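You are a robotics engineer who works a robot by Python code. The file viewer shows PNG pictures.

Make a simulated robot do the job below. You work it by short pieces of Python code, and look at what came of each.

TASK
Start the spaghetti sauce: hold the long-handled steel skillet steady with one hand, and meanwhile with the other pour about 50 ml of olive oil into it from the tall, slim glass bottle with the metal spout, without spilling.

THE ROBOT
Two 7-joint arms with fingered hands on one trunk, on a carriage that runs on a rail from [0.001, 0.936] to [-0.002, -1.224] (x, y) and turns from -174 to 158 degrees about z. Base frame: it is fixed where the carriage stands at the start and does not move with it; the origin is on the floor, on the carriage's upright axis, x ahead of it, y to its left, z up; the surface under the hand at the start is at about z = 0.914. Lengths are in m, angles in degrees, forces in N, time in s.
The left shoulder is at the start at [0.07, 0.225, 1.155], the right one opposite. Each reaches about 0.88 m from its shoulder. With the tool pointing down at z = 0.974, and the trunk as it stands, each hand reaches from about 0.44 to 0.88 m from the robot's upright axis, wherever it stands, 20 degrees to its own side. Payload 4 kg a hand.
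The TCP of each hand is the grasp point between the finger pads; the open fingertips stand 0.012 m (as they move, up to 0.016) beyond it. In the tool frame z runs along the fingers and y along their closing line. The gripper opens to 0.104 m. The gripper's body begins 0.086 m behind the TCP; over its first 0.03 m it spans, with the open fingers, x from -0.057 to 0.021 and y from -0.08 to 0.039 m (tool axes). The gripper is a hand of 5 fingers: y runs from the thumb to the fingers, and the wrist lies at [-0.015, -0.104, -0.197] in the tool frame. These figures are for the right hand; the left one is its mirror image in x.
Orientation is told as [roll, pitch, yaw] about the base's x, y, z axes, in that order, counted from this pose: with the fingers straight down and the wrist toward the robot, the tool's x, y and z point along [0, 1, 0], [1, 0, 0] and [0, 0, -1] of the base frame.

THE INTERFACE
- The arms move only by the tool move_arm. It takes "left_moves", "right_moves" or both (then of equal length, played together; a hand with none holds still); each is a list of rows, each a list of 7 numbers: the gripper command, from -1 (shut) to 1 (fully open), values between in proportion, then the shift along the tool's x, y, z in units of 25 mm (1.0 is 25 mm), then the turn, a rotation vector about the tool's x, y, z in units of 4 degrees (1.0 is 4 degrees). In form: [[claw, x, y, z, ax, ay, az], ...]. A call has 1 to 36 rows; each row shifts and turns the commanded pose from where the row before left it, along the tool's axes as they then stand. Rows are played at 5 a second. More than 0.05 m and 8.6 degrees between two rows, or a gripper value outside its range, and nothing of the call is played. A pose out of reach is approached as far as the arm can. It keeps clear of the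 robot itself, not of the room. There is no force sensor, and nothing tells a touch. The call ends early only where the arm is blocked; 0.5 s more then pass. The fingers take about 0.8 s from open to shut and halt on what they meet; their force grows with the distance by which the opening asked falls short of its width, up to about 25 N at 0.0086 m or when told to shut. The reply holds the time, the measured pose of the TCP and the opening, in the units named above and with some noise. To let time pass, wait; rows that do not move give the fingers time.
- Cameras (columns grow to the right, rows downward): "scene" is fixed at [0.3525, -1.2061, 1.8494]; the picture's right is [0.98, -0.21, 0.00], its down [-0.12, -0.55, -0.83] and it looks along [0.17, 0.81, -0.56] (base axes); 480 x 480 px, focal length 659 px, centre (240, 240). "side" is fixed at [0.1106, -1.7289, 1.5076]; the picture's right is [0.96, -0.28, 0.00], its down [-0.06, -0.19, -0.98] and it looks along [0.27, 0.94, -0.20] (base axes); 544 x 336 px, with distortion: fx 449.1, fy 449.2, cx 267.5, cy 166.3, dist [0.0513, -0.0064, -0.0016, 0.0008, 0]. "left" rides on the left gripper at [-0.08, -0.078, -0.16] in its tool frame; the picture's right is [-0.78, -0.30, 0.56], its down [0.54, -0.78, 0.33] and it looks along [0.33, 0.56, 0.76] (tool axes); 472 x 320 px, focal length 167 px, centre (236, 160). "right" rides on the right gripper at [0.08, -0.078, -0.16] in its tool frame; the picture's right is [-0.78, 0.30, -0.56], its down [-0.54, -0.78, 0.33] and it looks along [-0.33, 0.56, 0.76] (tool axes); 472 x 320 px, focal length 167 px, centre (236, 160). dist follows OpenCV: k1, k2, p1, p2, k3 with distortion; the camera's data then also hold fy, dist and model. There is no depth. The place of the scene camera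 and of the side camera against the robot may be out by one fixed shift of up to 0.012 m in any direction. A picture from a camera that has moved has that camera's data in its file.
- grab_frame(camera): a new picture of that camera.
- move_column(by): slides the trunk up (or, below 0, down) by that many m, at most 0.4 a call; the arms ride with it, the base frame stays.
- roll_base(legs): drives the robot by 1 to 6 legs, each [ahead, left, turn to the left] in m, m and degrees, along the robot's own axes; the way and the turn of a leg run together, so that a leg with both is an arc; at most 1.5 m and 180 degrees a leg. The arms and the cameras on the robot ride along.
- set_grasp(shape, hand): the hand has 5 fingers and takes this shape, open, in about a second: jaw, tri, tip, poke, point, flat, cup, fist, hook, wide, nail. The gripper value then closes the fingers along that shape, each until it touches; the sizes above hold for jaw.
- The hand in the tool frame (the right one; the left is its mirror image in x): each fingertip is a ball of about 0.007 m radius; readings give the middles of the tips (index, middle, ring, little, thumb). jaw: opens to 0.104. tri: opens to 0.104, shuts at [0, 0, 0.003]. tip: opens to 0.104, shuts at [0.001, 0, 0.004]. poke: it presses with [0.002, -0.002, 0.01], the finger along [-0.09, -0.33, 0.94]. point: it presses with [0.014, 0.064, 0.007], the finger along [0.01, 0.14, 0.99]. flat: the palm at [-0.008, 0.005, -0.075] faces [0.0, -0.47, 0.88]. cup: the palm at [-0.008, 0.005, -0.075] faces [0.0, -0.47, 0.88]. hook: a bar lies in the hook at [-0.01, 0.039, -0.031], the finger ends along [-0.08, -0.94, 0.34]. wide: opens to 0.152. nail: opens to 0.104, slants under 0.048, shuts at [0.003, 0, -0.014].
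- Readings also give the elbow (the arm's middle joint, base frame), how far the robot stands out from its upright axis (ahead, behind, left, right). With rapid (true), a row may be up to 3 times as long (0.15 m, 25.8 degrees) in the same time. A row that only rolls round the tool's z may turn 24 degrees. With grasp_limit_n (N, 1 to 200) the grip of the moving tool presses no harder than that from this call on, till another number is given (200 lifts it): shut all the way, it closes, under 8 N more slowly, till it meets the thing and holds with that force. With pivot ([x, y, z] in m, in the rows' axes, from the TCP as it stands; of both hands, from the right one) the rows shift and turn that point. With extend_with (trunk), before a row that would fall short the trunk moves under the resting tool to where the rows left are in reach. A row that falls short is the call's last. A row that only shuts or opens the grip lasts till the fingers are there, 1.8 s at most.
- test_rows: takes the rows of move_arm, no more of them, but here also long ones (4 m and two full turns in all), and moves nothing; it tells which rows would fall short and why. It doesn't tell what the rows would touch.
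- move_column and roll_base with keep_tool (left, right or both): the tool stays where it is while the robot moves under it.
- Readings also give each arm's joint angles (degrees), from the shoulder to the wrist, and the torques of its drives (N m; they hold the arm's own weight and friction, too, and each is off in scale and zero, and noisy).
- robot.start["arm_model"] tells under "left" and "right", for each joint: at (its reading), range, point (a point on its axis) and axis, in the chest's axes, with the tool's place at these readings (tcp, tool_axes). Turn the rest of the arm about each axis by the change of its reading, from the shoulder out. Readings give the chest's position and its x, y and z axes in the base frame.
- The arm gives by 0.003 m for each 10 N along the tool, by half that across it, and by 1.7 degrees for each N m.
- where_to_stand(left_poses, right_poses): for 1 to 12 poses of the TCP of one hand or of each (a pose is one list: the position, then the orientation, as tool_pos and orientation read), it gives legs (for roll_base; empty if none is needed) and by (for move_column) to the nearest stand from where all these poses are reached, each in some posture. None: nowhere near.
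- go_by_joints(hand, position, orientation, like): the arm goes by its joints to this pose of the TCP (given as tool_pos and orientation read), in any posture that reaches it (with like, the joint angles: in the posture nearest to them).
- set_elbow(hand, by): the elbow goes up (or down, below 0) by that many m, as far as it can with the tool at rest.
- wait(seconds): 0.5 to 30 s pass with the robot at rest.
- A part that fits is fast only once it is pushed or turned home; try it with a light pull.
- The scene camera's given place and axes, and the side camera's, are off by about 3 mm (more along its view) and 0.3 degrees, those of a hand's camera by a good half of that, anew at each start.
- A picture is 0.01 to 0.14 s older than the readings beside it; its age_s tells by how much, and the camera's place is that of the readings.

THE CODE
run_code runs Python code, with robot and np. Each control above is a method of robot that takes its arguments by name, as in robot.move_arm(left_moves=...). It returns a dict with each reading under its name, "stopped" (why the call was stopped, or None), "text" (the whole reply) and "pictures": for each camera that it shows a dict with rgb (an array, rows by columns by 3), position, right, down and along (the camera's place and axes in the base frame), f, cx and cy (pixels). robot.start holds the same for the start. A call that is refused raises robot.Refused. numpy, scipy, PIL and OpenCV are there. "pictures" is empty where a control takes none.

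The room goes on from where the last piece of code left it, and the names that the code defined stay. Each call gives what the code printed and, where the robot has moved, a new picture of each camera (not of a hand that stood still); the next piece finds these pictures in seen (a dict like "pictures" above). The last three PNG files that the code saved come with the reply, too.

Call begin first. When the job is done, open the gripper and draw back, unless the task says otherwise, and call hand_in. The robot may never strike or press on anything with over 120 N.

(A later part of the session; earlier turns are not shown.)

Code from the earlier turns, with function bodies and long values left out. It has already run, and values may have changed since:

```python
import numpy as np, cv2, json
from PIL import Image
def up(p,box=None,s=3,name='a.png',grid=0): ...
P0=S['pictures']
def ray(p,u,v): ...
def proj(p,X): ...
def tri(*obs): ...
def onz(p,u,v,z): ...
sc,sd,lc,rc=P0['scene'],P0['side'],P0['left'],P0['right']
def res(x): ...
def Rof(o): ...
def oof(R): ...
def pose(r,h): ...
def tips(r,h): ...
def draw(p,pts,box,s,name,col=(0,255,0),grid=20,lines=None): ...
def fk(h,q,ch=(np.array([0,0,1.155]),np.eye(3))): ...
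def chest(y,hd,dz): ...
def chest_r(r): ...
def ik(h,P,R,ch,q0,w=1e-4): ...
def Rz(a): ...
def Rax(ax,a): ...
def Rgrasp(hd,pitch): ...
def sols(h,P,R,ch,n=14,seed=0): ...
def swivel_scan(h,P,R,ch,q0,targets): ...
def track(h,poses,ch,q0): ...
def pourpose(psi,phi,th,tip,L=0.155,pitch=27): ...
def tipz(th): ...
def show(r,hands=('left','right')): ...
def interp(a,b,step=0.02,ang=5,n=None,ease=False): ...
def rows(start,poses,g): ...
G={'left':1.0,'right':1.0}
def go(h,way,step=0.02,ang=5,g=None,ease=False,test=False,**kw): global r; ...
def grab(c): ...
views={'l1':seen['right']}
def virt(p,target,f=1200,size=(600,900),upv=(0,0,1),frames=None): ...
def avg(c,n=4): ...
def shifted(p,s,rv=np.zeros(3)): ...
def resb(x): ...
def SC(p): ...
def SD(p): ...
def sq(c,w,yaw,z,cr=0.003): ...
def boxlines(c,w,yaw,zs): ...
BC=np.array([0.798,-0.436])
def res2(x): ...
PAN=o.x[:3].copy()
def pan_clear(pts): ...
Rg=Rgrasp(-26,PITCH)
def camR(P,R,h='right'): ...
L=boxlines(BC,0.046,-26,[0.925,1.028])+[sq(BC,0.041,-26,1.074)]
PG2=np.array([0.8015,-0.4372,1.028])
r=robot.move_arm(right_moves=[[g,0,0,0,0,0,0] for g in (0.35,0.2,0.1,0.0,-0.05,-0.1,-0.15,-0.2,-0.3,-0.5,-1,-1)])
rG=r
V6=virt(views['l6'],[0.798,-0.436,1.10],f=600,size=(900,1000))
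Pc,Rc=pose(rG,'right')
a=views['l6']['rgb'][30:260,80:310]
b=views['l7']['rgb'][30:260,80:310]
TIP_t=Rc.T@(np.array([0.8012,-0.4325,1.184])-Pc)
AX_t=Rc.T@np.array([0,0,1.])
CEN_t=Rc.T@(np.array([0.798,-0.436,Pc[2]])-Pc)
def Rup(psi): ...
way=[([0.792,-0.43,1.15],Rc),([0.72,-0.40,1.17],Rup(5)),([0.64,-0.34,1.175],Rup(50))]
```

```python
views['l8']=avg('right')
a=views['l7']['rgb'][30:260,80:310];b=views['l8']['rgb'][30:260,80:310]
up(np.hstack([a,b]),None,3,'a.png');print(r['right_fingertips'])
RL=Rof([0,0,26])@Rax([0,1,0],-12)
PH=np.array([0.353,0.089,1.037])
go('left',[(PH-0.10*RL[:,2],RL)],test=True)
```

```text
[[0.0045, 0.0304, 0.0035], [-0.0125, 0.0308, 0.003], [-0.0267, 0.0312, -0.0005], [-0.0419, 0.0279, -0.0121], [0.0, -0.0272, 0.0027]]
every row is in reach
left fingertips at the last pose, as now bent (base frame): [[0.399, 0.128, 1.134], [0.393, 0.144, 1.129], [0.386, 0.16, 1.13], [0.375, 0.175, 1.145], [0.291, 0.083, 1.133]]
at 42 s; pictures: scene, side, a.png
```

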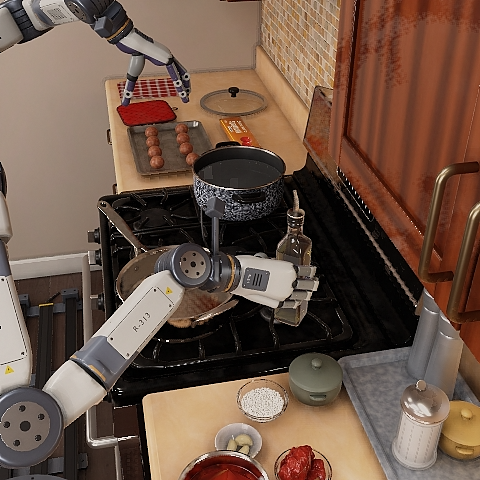

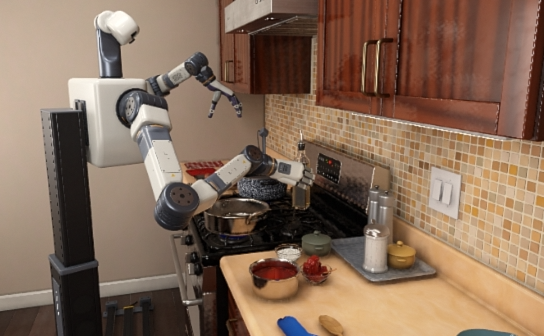

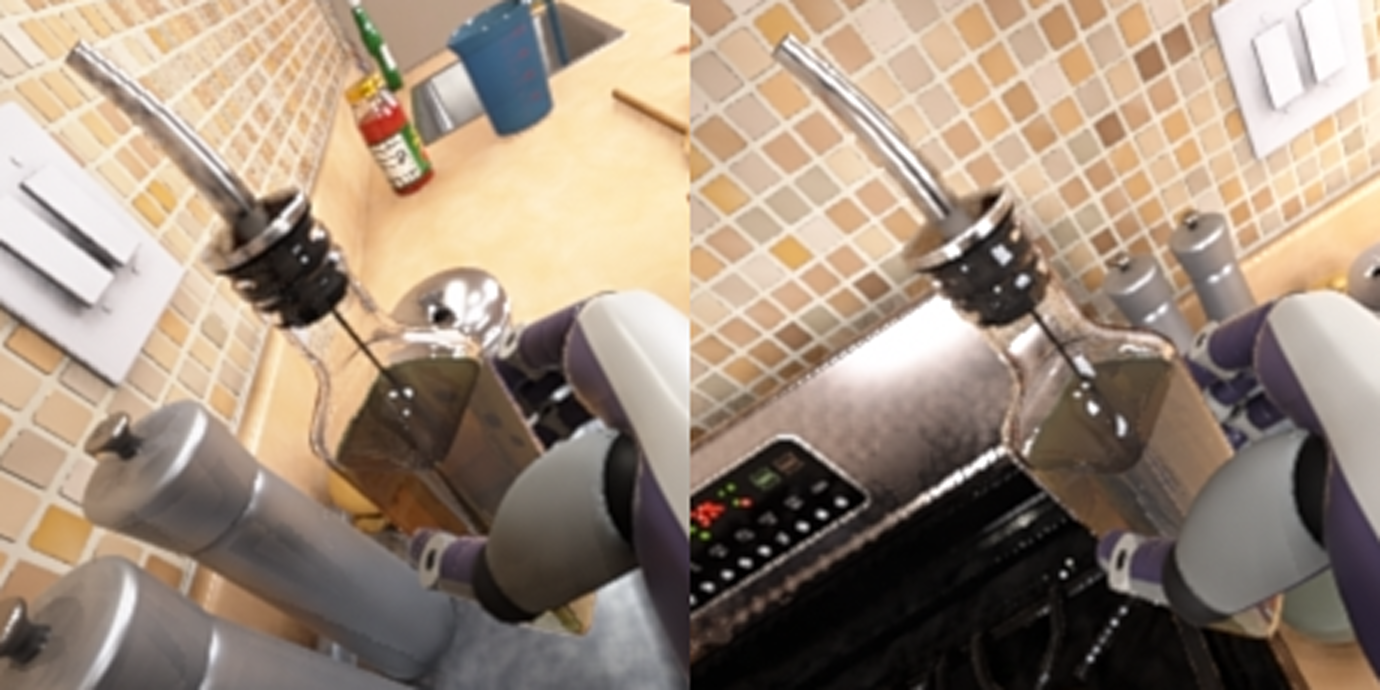

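```python
La=grab('left')
go('left',[(PH-0.09*RL[:,2],RL)],step=0.025,g=0.4,ease=True)
Lb=grab('left');print(r['right_fingertips'])
def ortho(p,c,ex,ey,n=(700,900),sc_=3000):
    W,H=n;u,v=np.meshgrid(np.arange(W),np.arange(H))
    X=np.array(c)+((u-W/2)/sc_)[...,None]*ex+((v-H/2)/sc_)[...,None]*ey
    uv=proj(p,X.reshape(-1,3)).reshape(H,W,2).astype(np.float32)
    im=cv2.remap(p['rgb'],uv[...,0],uv[...,1],cv2.INTER_CUBIC)
    cv2.line(im,(W//2,0),(W//2,H),(0,255,0),1);cv2.line(im,(0,H//2),(W,H//2),(0,255,0),1)
    for k in range(-10,11):
        x=int(W/2+k*0.01*sc_);cv2.line(im,(x,H//2-6),(x,H//2+6),(0,255,0),1)
    return im
hd=np.array([0.321-0.393,0.154-0.008,1.052-1.017]);hd/=np.linalg.norm(hd);hn=np.cross(hd,[0,0,1]);hn/=np.linalg.norm(hn)
ims=[ortho(p,PH,-hn,hd,(300,750)) for p in (Lb,La,P0['left'],SC(views['sc']),SD(sd))]
Image.fromarray(np.hstack(ims)).save('a.png')
```

```text
t 45.5 stopped None base [-0.0029, -0.1712, 21.2] chest [0.0007, -0.1733, 1.4056]
left [0.345, 0.1071, 1.1226] [-12.0, 0.0, 26.1] w 0.0727 q [65.8, 56.2, -86.0, 139.9, 31.7, -79.1, 95.7] el [0.0609, 0.3839, 1.3221]
[[0.0066, 0.029, 0.004], [-0.011, 0.031, 0.003], [-0.0279, 0.0312, 0.0005], [-0.0419, 0.0279, -0.0121], [0.0, -0.0272, 0.0027]]
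at 46 s; pictures: scene, left, side, a.png
```

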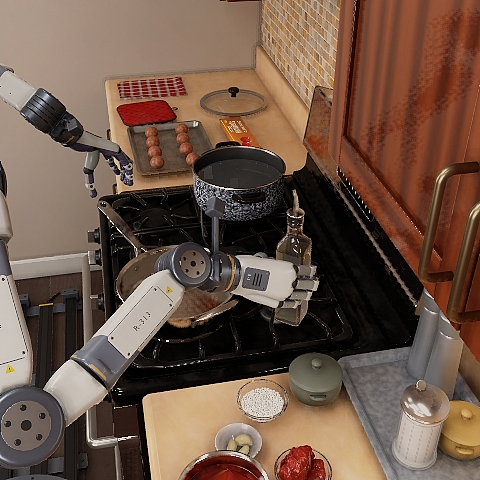

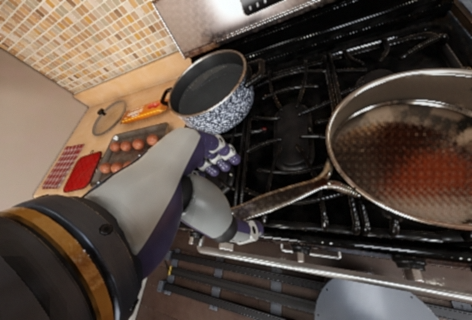

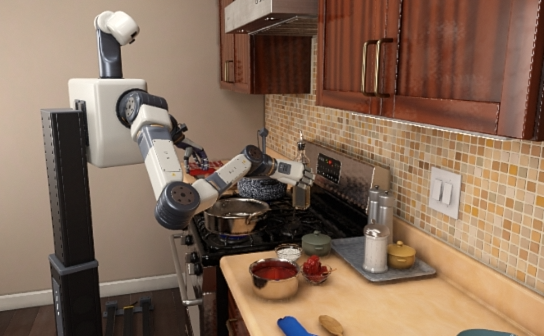

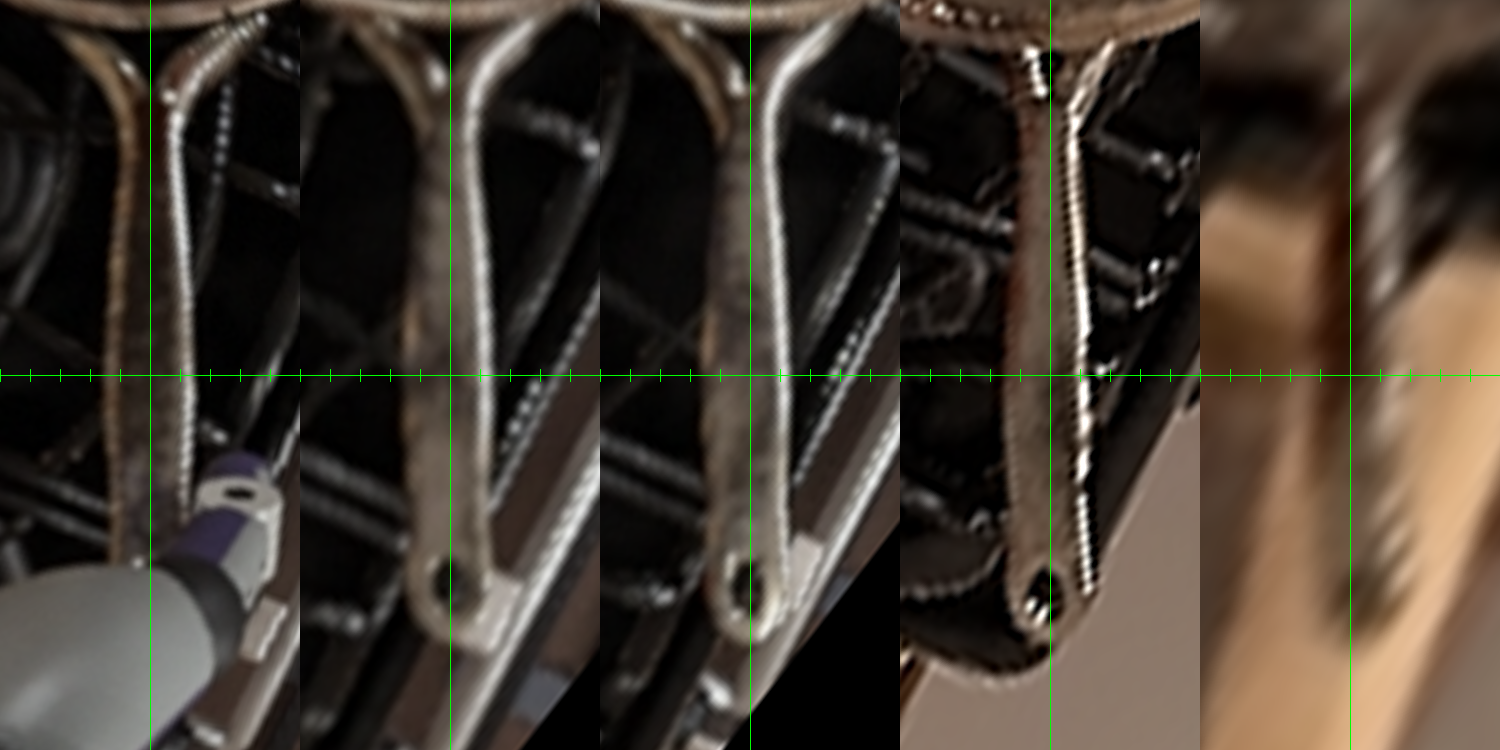

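```python
go('left',[(PH-0.03*RL[:,2],RL)],step=0.015)
go('left',[(PH,RL)],step=0.008)
Lc=grab('left');Sc=grab('scene')
ims=[ortho(p,PH,-hn,hd,(400,750)) for p in (Lc,SC(Sc))]
Image.fromarray(np.hstack(ims)).save('a.png')
up(Sc,(70,160,190,280),7,'b.png',20)
```

```text
t 47.3 stopped None base [-0.0028, -0.1712, 21.2] chest [0.0009, -0.1733, 1.4055]
left [0.3523, 0.0943, 1.0686] [-12.0, 0.0, 26.1] w 0.0727 q [59.8, 52.4, -90.6, 134.7, 21.7, -76.0, 98.4] el [0.0702, 0.3724, 1.2894]
t 48.8 stopped None base [-0.0029, -0.1712, 21.2] chest [0.0007, -0.1733, 1.4055]
left [0.3522, 0.089, 1.0378] [-12.0, 0.0, 26.1] w 0.0727 q [55.9, 50.6, -92.1, 131.7, 16.4, -74.4, 99.7] el [0.0693, 0.3633, 1.2729]
at 49 s; pictures: scene, left, side, a.png, b.png
```

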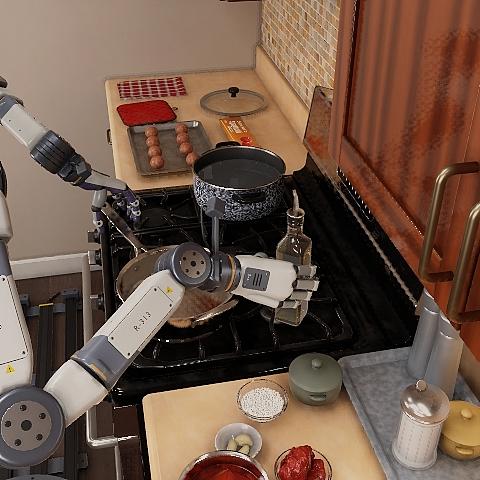

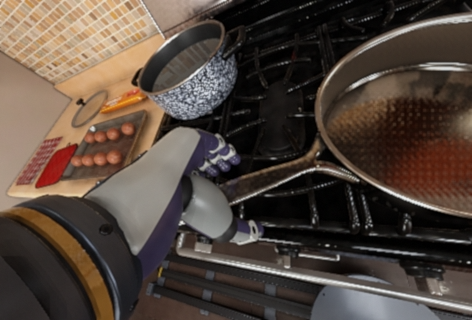

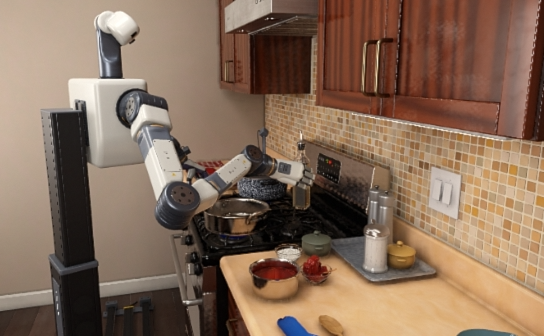

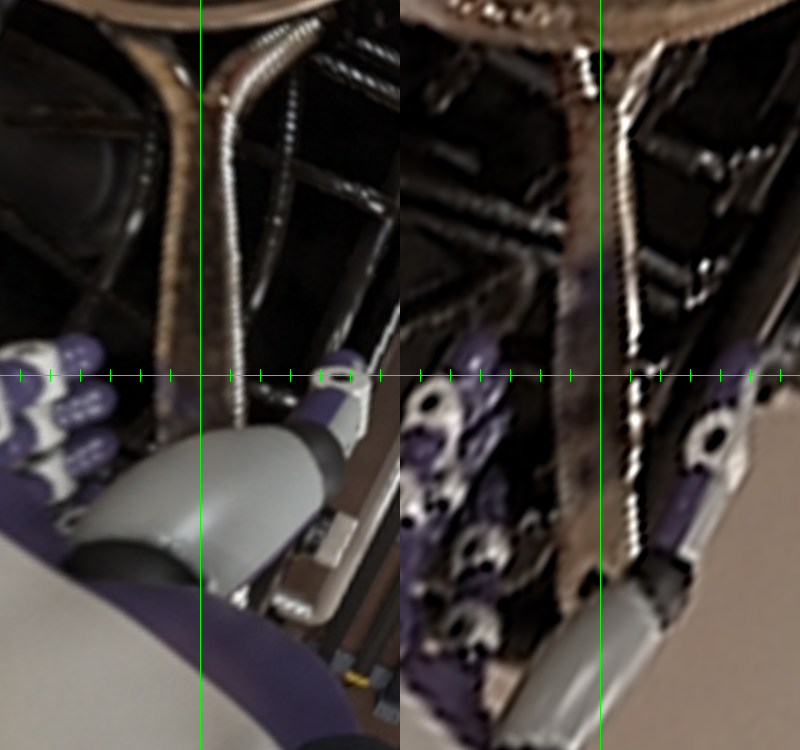

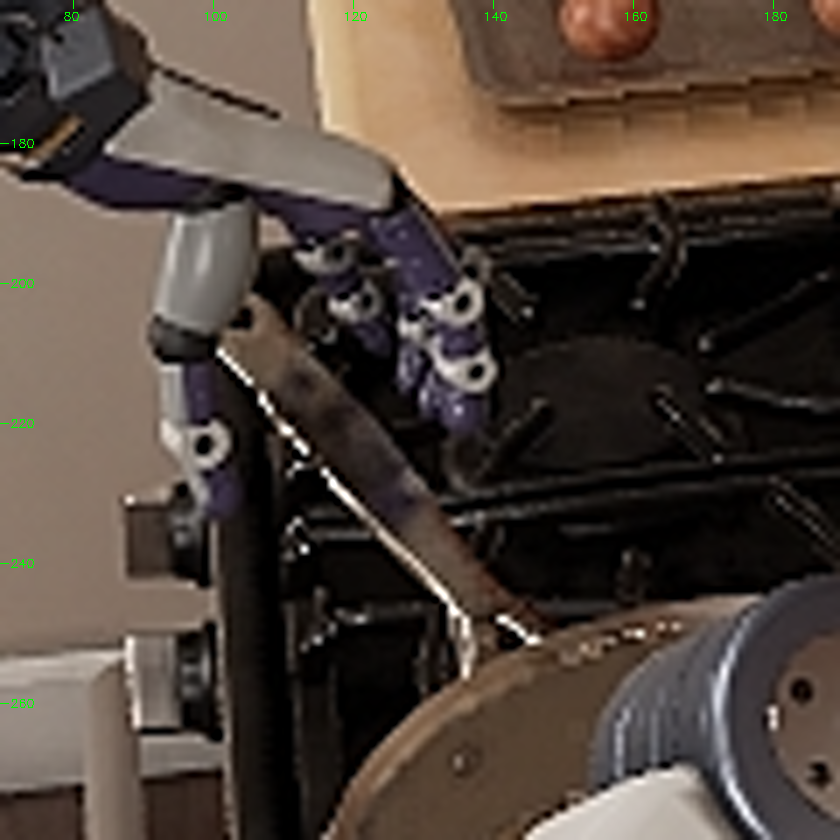

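```python
p_,R_=pose(r,'left')
go('left',[(p_+0.0015*R_[:,1]+[0,0,-0.002],R_)],step=0.003)
r=robot.move_arm(left_moves=[[g,0,0,0,0,0,0] for g in (0.1,-0.15,-0.3,-0.4,-0.5,-0.6,-1,-1)],grasp_limit_n=16);G['left']=-1;show(r);print(r['left_fingertips'],r['left_joint torques'])
Ld=grab('left');Sd_=grab('scene')
ims=[ortho(p,PH,-hn,hd,(400,750)) for p in (Ld,SC(Sd_))]
Image.fromarray(np.hstack(ims)).save('a.png')
up(np.hstack([Sc['rgb'][160:300,70:190],Sd_['rgb'][160:300,70:190]]),None,6,'b.png')
```

```text
t 49.3 stopped None base [-0.0029, -0.1712, 21.2] chest [0.0008, -0.1733, 1.4055]
left [0.3523, 0.0896, 1.0357] [-12.0, 0.0, 26.1] w 0.0727 q [55.8, 50.4, -92.1, 131.1, 16.3, -74.1, 99.6] el [0.0711, 0.3637, 1.2741]
t 52.9 stopped None base [-0.0029, -0.1712, 21.2] chest [0.0007, -0.1732, 1.4055]
left [0.3523, 0.0895, 1.0355] [-12.1, 0.0, 26.1] w 0.0236 q [55.7, 50.5, -92.1, 131.1, 16.3, -73.9, 99.7] el [0.0674, 0.365, 1.2739]
right [0.6376, -0.3371, 1.1764] [62.2, -0.4, -40.3] w 0.04 q [-15.7, 48.4, 9.1, 126.5, 7.9, -49.5, 117.5] el [0.1998, -0.6103, 1.1867]
[[-0.0065, 0.0213, 0.0043], [0.0111, 0.0177, 0.0025], [0.0271, 0.0149, 0.0003], [0.0433, 0.019, -0.0117], [-0.0007, -0.017, 0.0017]] [16.85, 3.51, 4.99, 4.49, -0.64, 0.22, -0.04]
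at 53 s; pictures: scene, left, side, a.png, b.png
```

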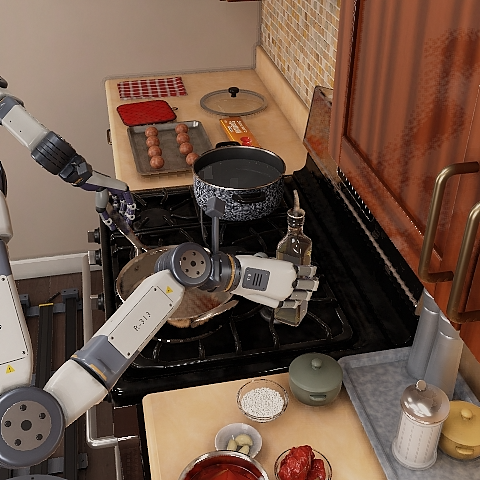

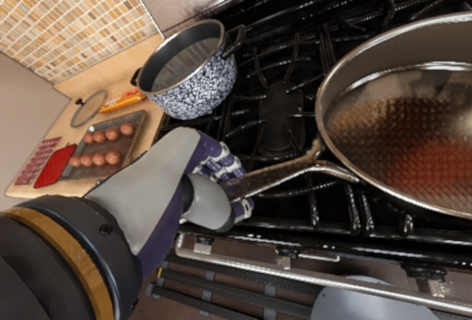

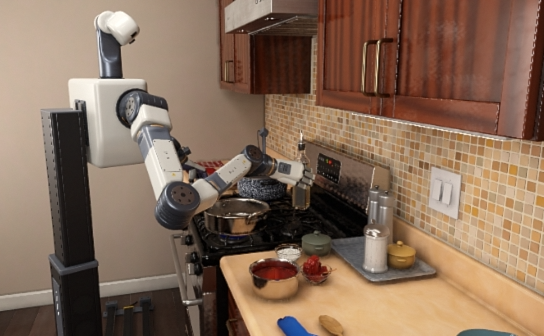

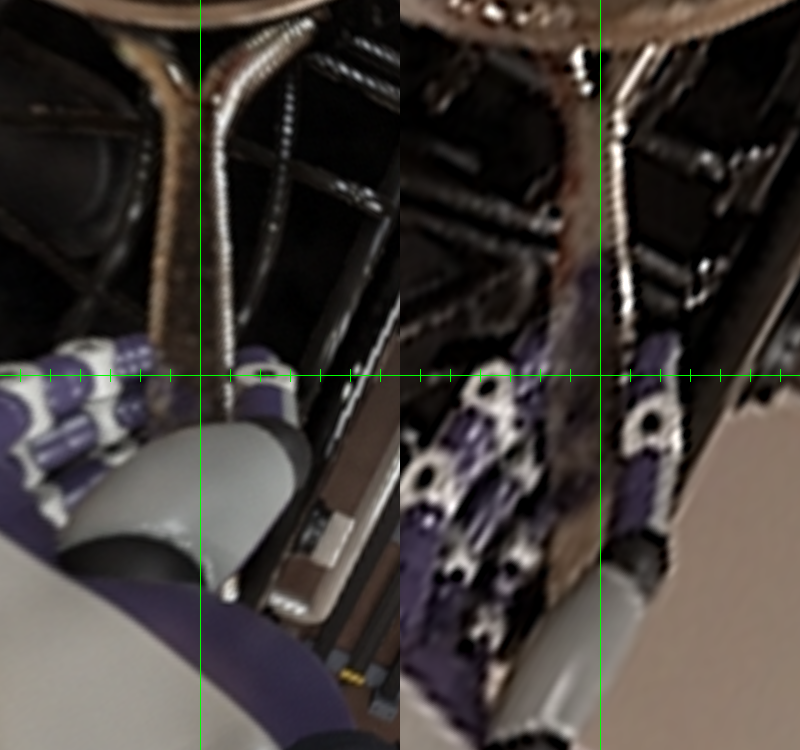

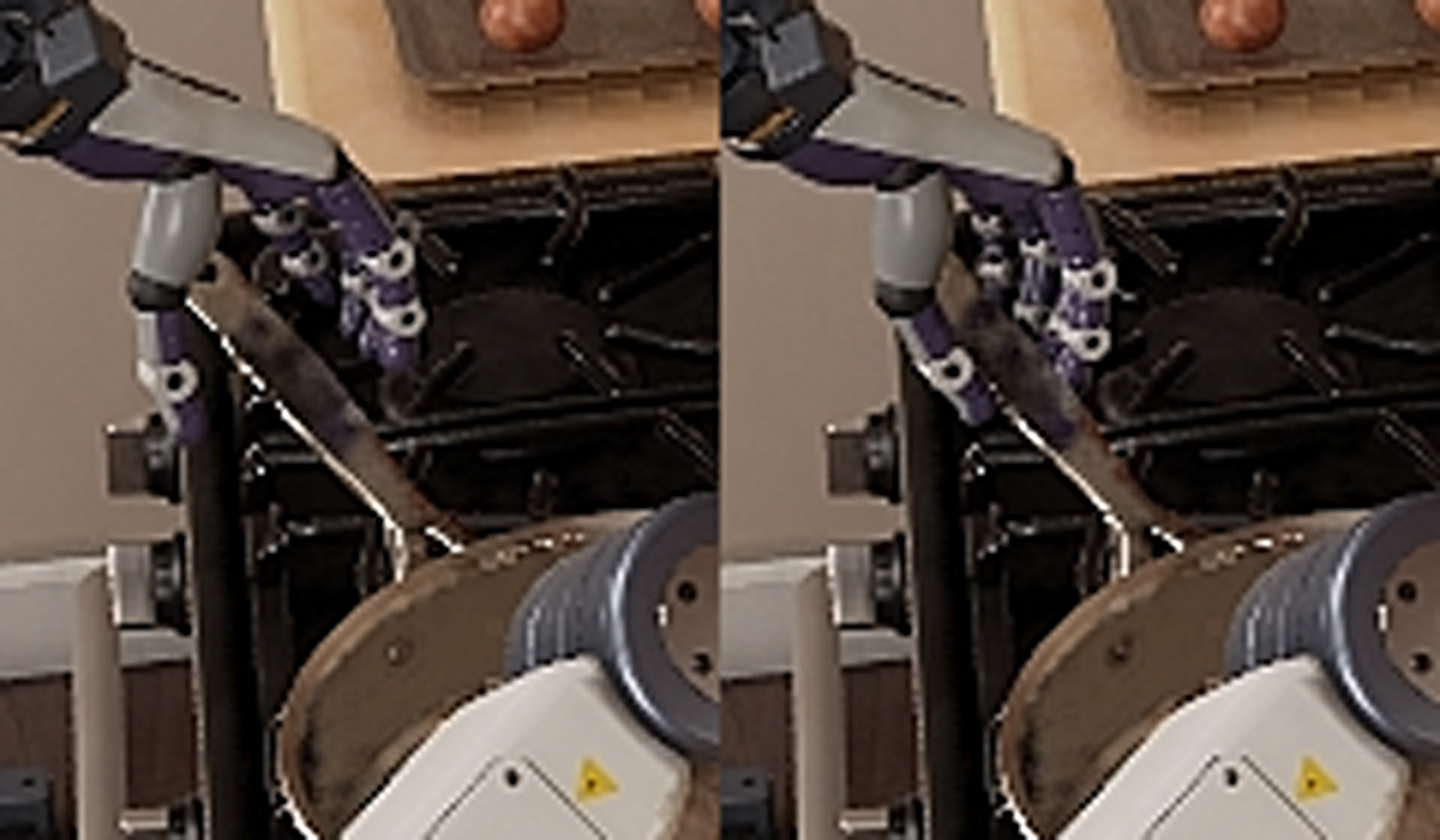

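```python
views['l9']=grab('right')
print(r['right_fingertips'])
up(np.hstack([views[k]['rgb'][30:260,80:310] for k in('l8','l9')]),None,3,'a.png')
def bottle_lines(P,R,M=np.eye(3),t=np.zeros(3),lev=1.074,w=0.046,wi=0.041):
    # model in grasp frame -> present pose, with slip M,t about the TCP (in upright world axes at the grasp)
    f=lambda X:((((np.array(X)-Pc)@M.T+t)@Rc)@R.T)+P
    return [f(sq(BC,w,-26,z)) for z in (0.925,1.0)]+[f(sq(BC,wi,-26,lev))]+[f([[0.798,-0.436,0.925],[0.798,-0.436,1.144],[0.8012,-0.4325,1.184]])]
P_,R_=pose(r,'right')
draw(SC(Sd_),None,(255,180,335,335),7,'b.png',grid=10,lines=bottle_lines(P_,R_))
draw(SD(grab('side')),None,(275,120,330,220),10,'c.png',grid=10,lines=bottle_lines(P_,R_))
```

```text
[[0.0057, 0.0302, 0.004], [-0.012, 0.0303, 0.0035], [-0.0279, 0.0312, 0.0005], [-0.0419, 0.0279, -0.0121], [-0.0007, -0.0268, 0.0029]]
at 53 s; pictures: a.png, b.png, c.png
```

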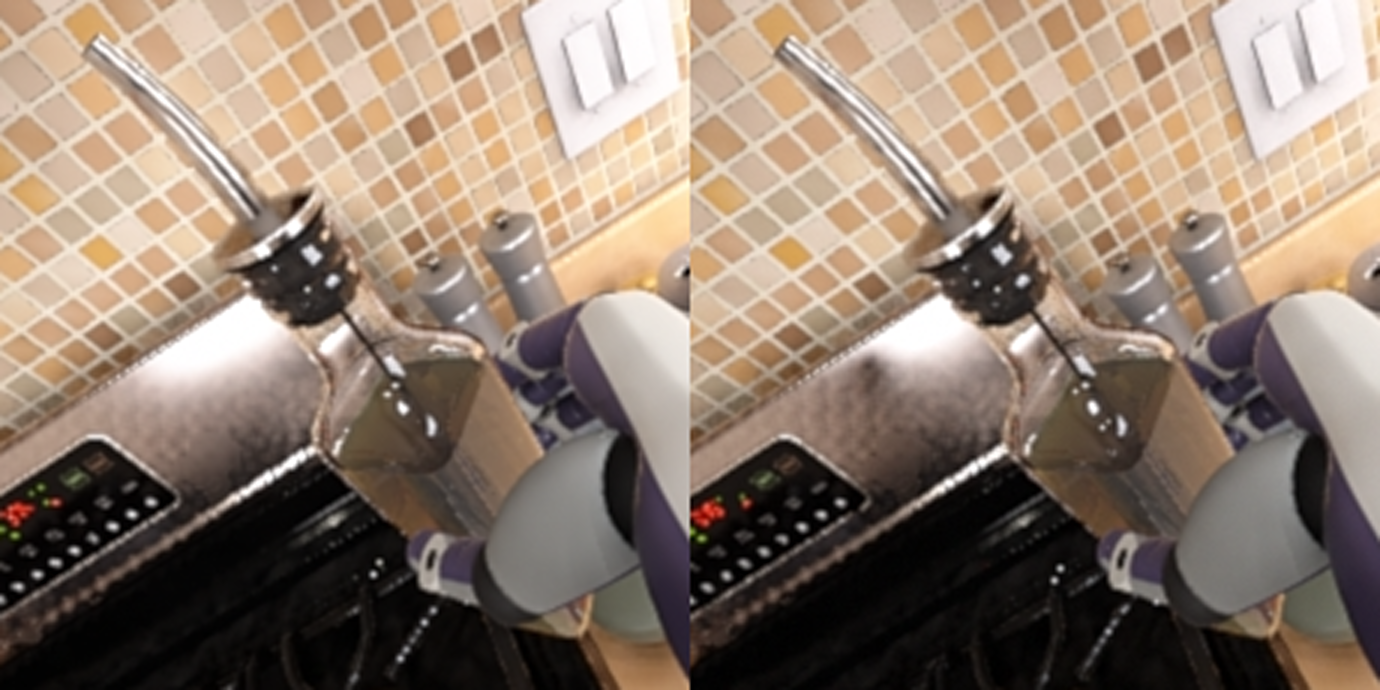

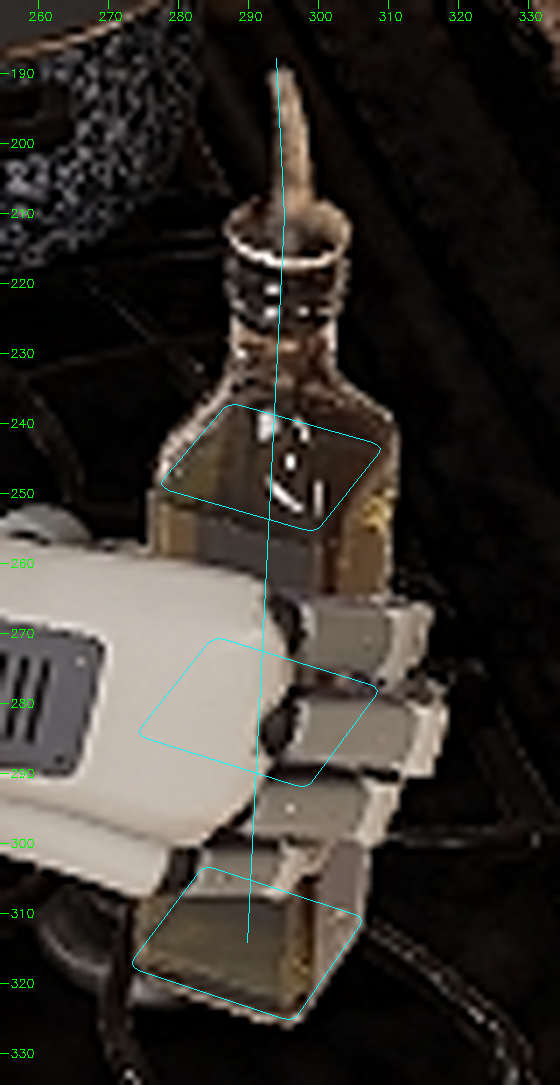

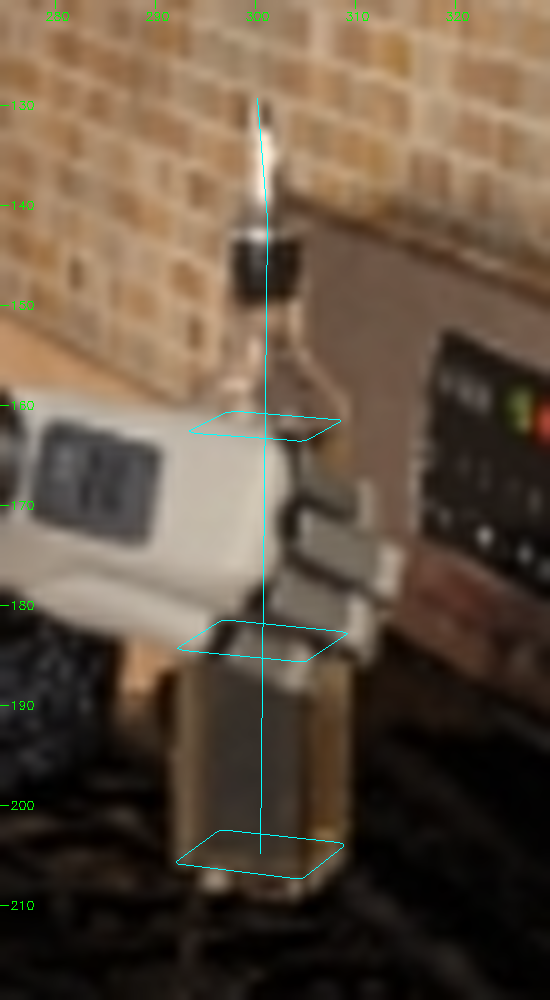

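```python
PSI,PHI=80,130
dP=np.array([np.cos(np.radians(PHI)),np.sin(np.radians(PHI)),0]);axP=np.cross([0,0,1],dP)
def pp(th):
    back=np.interp(th,[0,50,90,120],[0.205,0.195,0.197,0.185])
    z=np.interp(th,[0,20,45,70,90,105,120],[1.18,1.18,1.165,1.13,1.113,1.113,1.125])
    return np.r_[(PAN-back*dP)[:2],z],Rax(axP,th)@Rup(PSI)
for th in (0,45,70,85,95,110):
    P_,R_=pp(th);print(th,P_,'tip',P_+R_@TIP_t,'cam',P_+R_@[0.08,-0.078,-0.16],'wrist',P_+R_@[-0.015,-0.104,-0.197])
cur=pose(r,'right');ps=interp(cur,pp(0),0.02,6)+[pp(t) for t in np.arange(5,116,5)]
t=robot.test_rows(right_moves=rows(cur,ps,-1));print(t['text'])
o=track('right',ps,chest_r(r),r['right_joint angles'])
for a in o[::4]: print(a[0].round(0),round(a[2]),a[3][3].round(2))
go('right',[pp(0)],step=0.012,ang=3.5,ease=True)
M={}
def snap(k):
    M[k]=dict(right=avg('right',3),scene=SC(avg('scene',2)),side=SD(grab('side')),left=grab('left'),pose=pose(r,'right'),tq=r['right_joint torques'])
snap(0);show(r)
```

```text
0 [ 0.5918 -0.281   1.18  ] tip [ 0.5889 -0.2825  1.3367] cam [ 0.4964 -0.3694  1.3254] wrist [ 0.4572 -0.4408  1.2587]
45 [ 0.586  -0.2741  1.165 ] tip [ 0.512  -0.1909  1.2753] cam [ 0.4233 -0.2823  1.2724] wrist [ 0.4089 -0.3832  1.2461]
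70 [ 0.586  -0.2741  1.13  ] tip [ 0.4888 -0.1632  1.183 ] cam [ 0.4    -0.2546  1.1858] wrist [ 0.3887 -0.3591  1.1907]
85 [ 0.5865 -0.2746  1.1172] tip [ 0.4837 -0.1571  1.1302] cam [ 0.3942 -0.2476  1.1363] wrist [ 0.3804 -0.3492  1.1599]
95 [ 0.5854 -0.2733  1.113 ] tip [ 0.4826 -0.1558  1.0987] cam [ 0.3923 -0.2454  1.1067] wrist [ 0.3753 -0.3431  1.1419]
110 [ 0.5815 -0.2687  1.117 ] tip [ 0.4846 -0.1581  1.0628] cam [ 0.3927 -0.2459  1.0733] wrist [ 0.3684 -0.3349  1.1238]
every row is in reach
right fingertips at the last pose, as now bent (base frame): [[0.592, -0.246, 1.136], [0.594, -0.258, 1.148], [0.594, -0.27, 1.159], [0.584, -0.282, 1.17], [0.576, -0.288, 1.1]]
[-18.  50.  10. 127.  13. -45. 115.] 17 [ 0.2  -0.62  1.2 ]
[-25.  65.  11. 124.  33. -25. 104.] 20 [ 0.22 -0.66  1.27]
[-24.  65.   9. 127.  26. -28.  95.] 17 [ 0.22 -0.66  1.27]
[-20.  59.   4. 131.   8. -36.  86.] 13 [ 0.22 -0.64  1.23]
[-18.  52.  -2. 131. -12. -38.  77.] 13 [ 0.2  -0.62  1.2 ]
[-19.  44.  -7. 128. -35. -34.  69.] 16 [ 0.18 -0.6   1.17]
[-20.  37.  -9. 124. -59. -29.  66.] 20 [ 0.15 -0.57  1.14]
[-20.  35. -12. 121. -82. -29.  66.] 23 [ 0.14 -0.56  1.14]
t 55.9 stopped None base [-0.0029, -0.1712, 21.2] chest [0.0007, -0.1733, 1.4055]
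right [0.5917, -0.2831, 1.178] [62.2, 0.2, -9.9] w 0.04 q [-29.0, 72.5, 10.6, 122.2, 34.7, -17.0, 106.8] el [0.2378, -0.6713, 1.3094]
t 55.9 stopped None base [-0.0029, -0.1712, 21.2] chest [0.0007, -0.1733, 1.4055]
left [0.3522, 0.0894, 1.0355] [-12.0, 0.0, 26.1] w 0.0237 q [55.7, 50.5, -92.1, 131.1, 16.3, -74.0, 99.7] el [0.0674, 0.365, 1.2739]
right [0.5917, -0.2831, 1.178] [62.2, 0.2, -9.9] w 0.04 q [-29.0, 72.5, 10.6, 122.2, 34.7, -17.0, 106.8] el [0.2378, -0.6713, 1.3094]
at 56 s; pictures: scene, right, side
```

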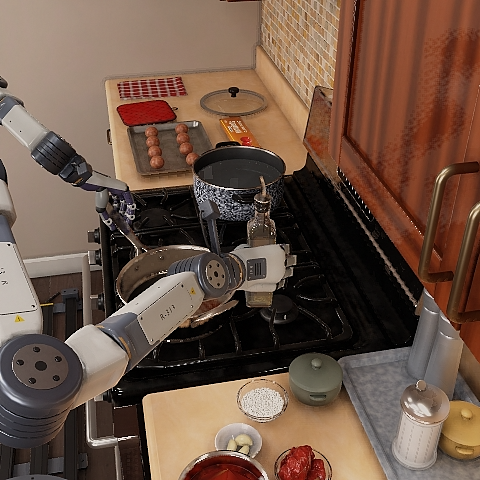

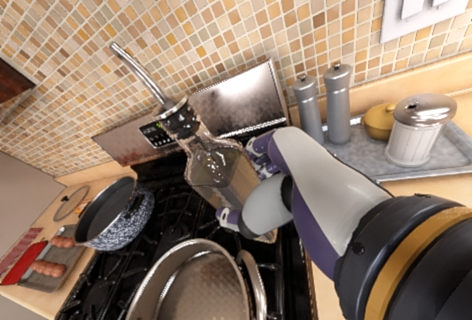

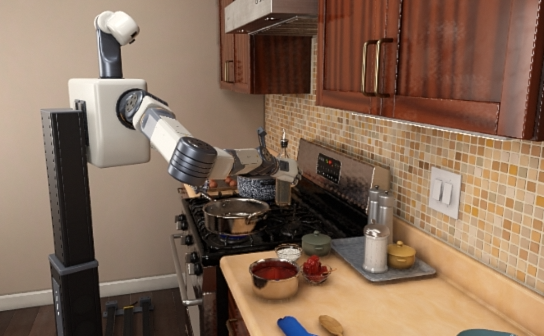

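```python
def tilt_rows(ths,start=None):
    return rows(start if start is not None else pose(r,'right'),[pp(t) for t in ths],-1)
r=robot.move_arm(right_moves=tilt_rows([1,3,6,10,14,18,22,26,30,34,38,42,46,50,54,58,61,63.5,65]));show(r)
p65=r['pictures'];print(p65.keys())
P_,R_=pose(r,'right');tp=P_+R_@TIP_t;print('tip',tp)
drop=[[tp,np.r_[tp[:2],0.955]]]
draw(SC(p65['scene']),None,(100,180,320,350),4,'a.png',lines=bottle_lines(P_,R_)+drop)
draw(p65['right'],None,(0,0,472,320),2,'b.png',lines=bottle_lines(P_,R_)+drop)
draw(SD(grab('side')),None,(180,130,340,250),6,'c.png',lines=drop)
```

```text
t 60.1 stopped None base [-0.0029, -0.1712, 21.2] chest [0.0007, -0.173, 1.4055]
left [0.3523, 0.0898, 1.0353] [-12.1, 0.0, 26.1] w 0.023 q [55.7, 50.5, -92.1, 131.1, 16.3, -73.9, 99.7] el [0.0674, 0.365, 1.2739]
right [0.5858, -0.2731, 1.1383] [7.7, -44.1, 13.5] w 0.0394 q [-17.2, 53.7, -9.2, 129.9, -27.7, -39.5, 80.9] el [0.21, -0.6238, 1.2028]
dict_keys([])
tip [ 0.4919 -0.1658  1.2034]
Traceback (most recent call last):
  File "code29", line 8, in <module>
    draw(SC(p65['scene']),None,(100,180,320,350),4,'a.png',lines=bottle_lines(P_,R_)+drop)
            ~~~^^^^^^^^^
KeyError: 'scene'
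at 60 s; pictures: scene, right, side
```

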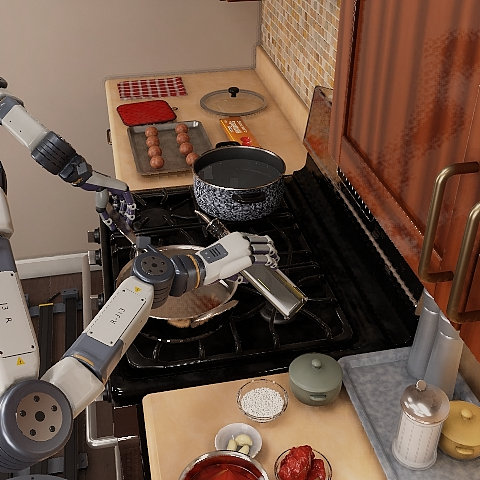

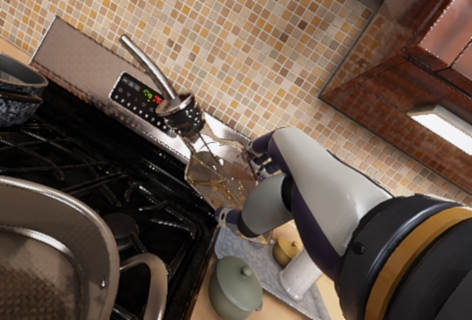

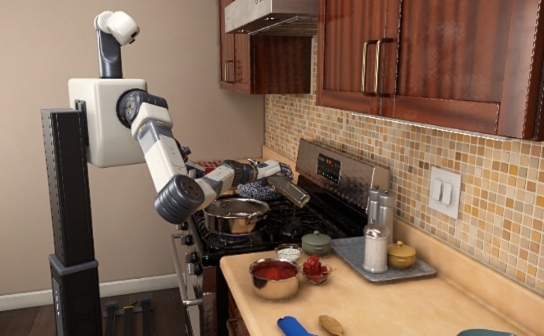

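```python
p65=dict(seen)
print(r['right_fingertips'])
draw(SC(p65['scene']),None,(170,190,320,330),7,'a.png',grid=10,lines=bottle_lines(P_,R_)+drop)
draw(p65['right'],None,(80,20,310,260),4,'b.png',lines=bottle_lines(P_,R_)+drop)
draw(SD(p65['side']),None,(200,140,320,240),8,'c.png',grid=10,lines=bottle_lines(P_,R_)+drop)
```

```text
[[0.0061, 0.0297, 0.0045], [-0.0108, 0.0305, 0.0022], [-0.0274, 0.0284, -0.0001], [-0.0419, 0.0279, -0.0121], [0.0009, -0.0274, 0.0032]]
at 60 s; pictures: a.png, b.png, c.png
```

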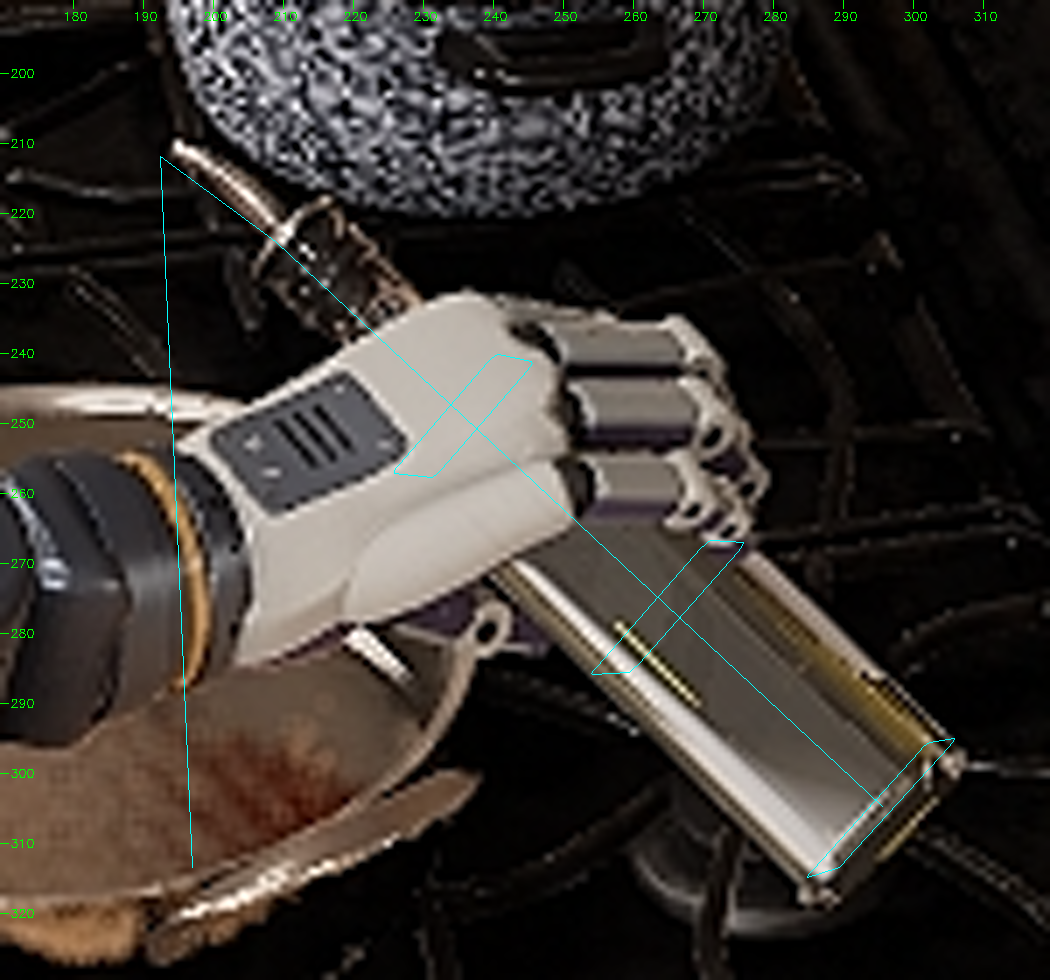

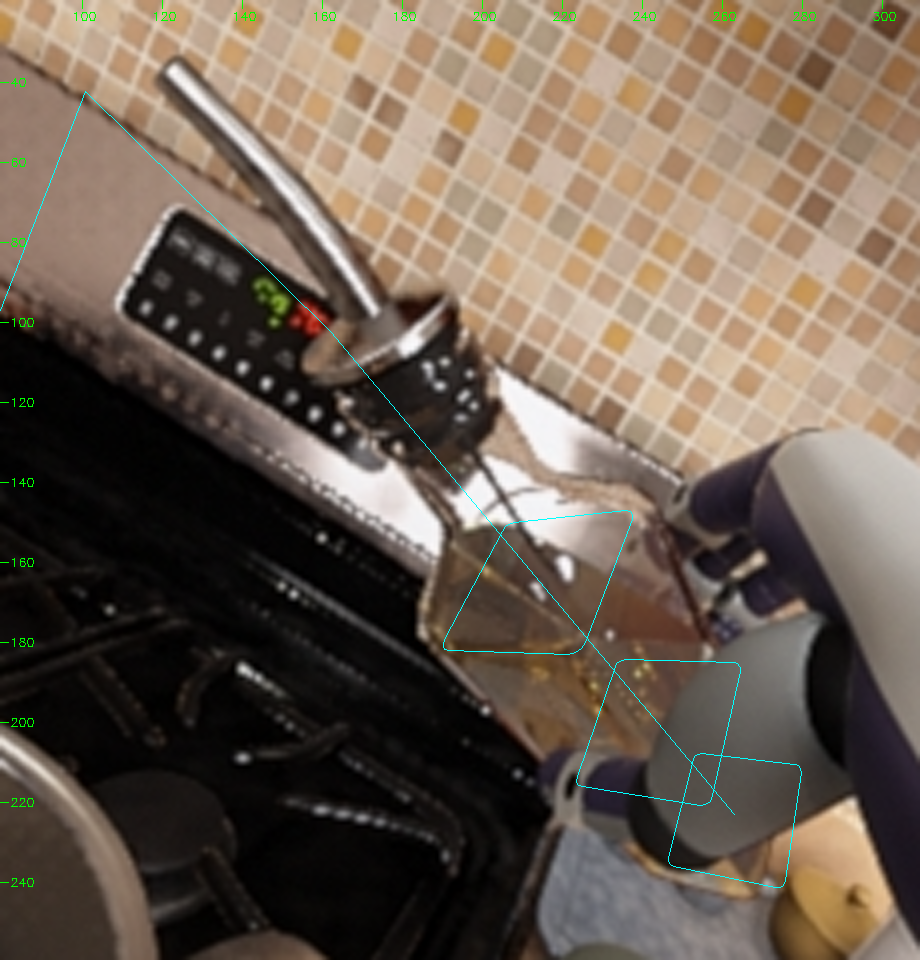

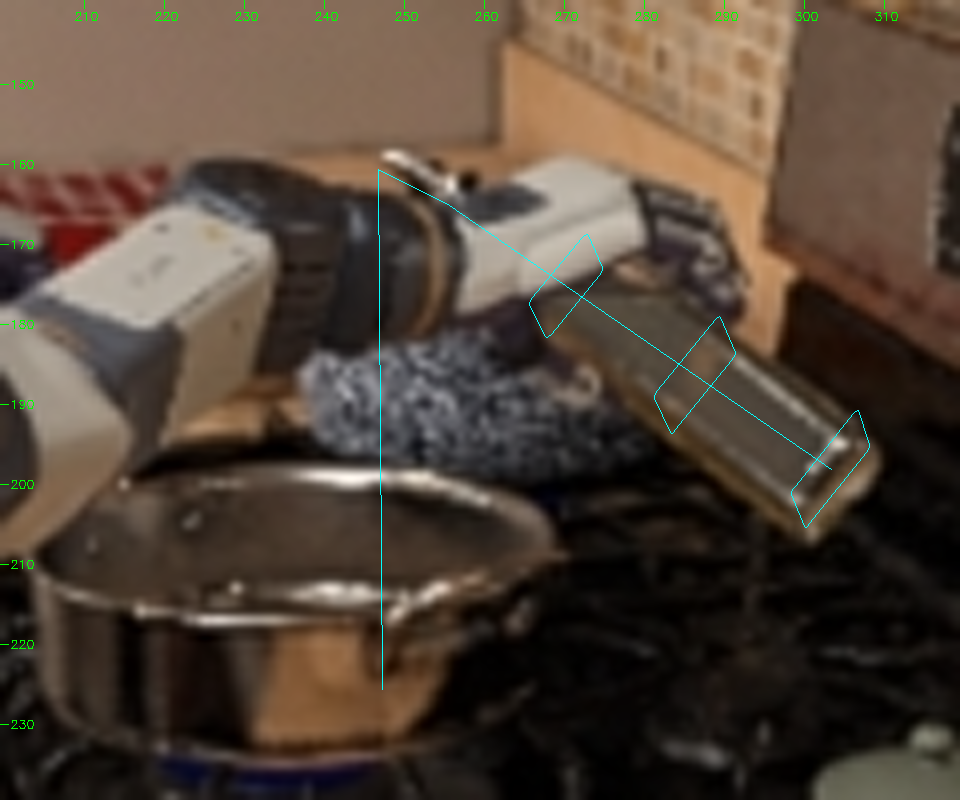

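```python
import time
def gf(c):
    q=robot.grab_frame(camera=c);p=q['pictures'][c];p['clock']=q.get('clock');return p
upr=tilt_rows([68,72,76,80,84,88,91,93])
dnr=tilt_rows([88,80,72,66,62,60],pp(93))
t0=r['clock']
r1=robot.move_arm(right_moves=upr)
try:
    T1={c:gf(c) for c in ('right','side','scene')}
finally:
    r=robot.move_arm(right_moves=dnr)
print(t0,r1['clock'],[T1[c]['clock'] for c in T1],r['clock']);show(r1);show(r)
up(T1['right'],None,2,'a.png');up(T1['side'],(180,140,340,250),6,'b.png');up(T1['scene'],(100,200,330,350),4,'c.png')
```

```text
60.1 62.2 [None, None, None] 64.7
t 62.2 stopped None base [-0.0029, -0.1712, 21.2] chest [-0.0005, -0.1722, 1.4044]
left [0.3523, 0.0897, 1.0353] [-12.1, 0.0, 26.1] w 0.023 q [55.7, 50.5, -92.1, 131.1, 16.3, -73.9, 99.7] el [0.0705, 0.3642, 1.2716]
right [0.5855, -0.2744, 1.1118] [-32.6, -50.3, 43.6] w 0.0392 q [-18.5, 43.7, -13.7, 123.6, -59.8, -35.1, 73.2] el [0.1729, -0.5937, 1.1608]
t 64.7 stopped None base [-0.0029, -0.1712, 21.2] chest [-0.0007, -0.1721, 1.404]
left [0.3529, 0.0882, 1.0352] [-12.0, 0.1, 25.9] w 0.0232 q [55.8, 50.6, -92.1, 131.0, 16.5, -73.5, 99.3] el [0.0713, 0.3631, 1.2741]
right [0.5885, -0.274, 1.1428] [14.3, -41.9, 9.0] w 0.0389 q [-17.9, 54.6, -6.6, 130.4, -22.0, -38.7, 82.3] el [0.2096, -0.6306, 1.2077]
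at 65 s; pictures: scene, right, side, a.png, b.png, c.png
```

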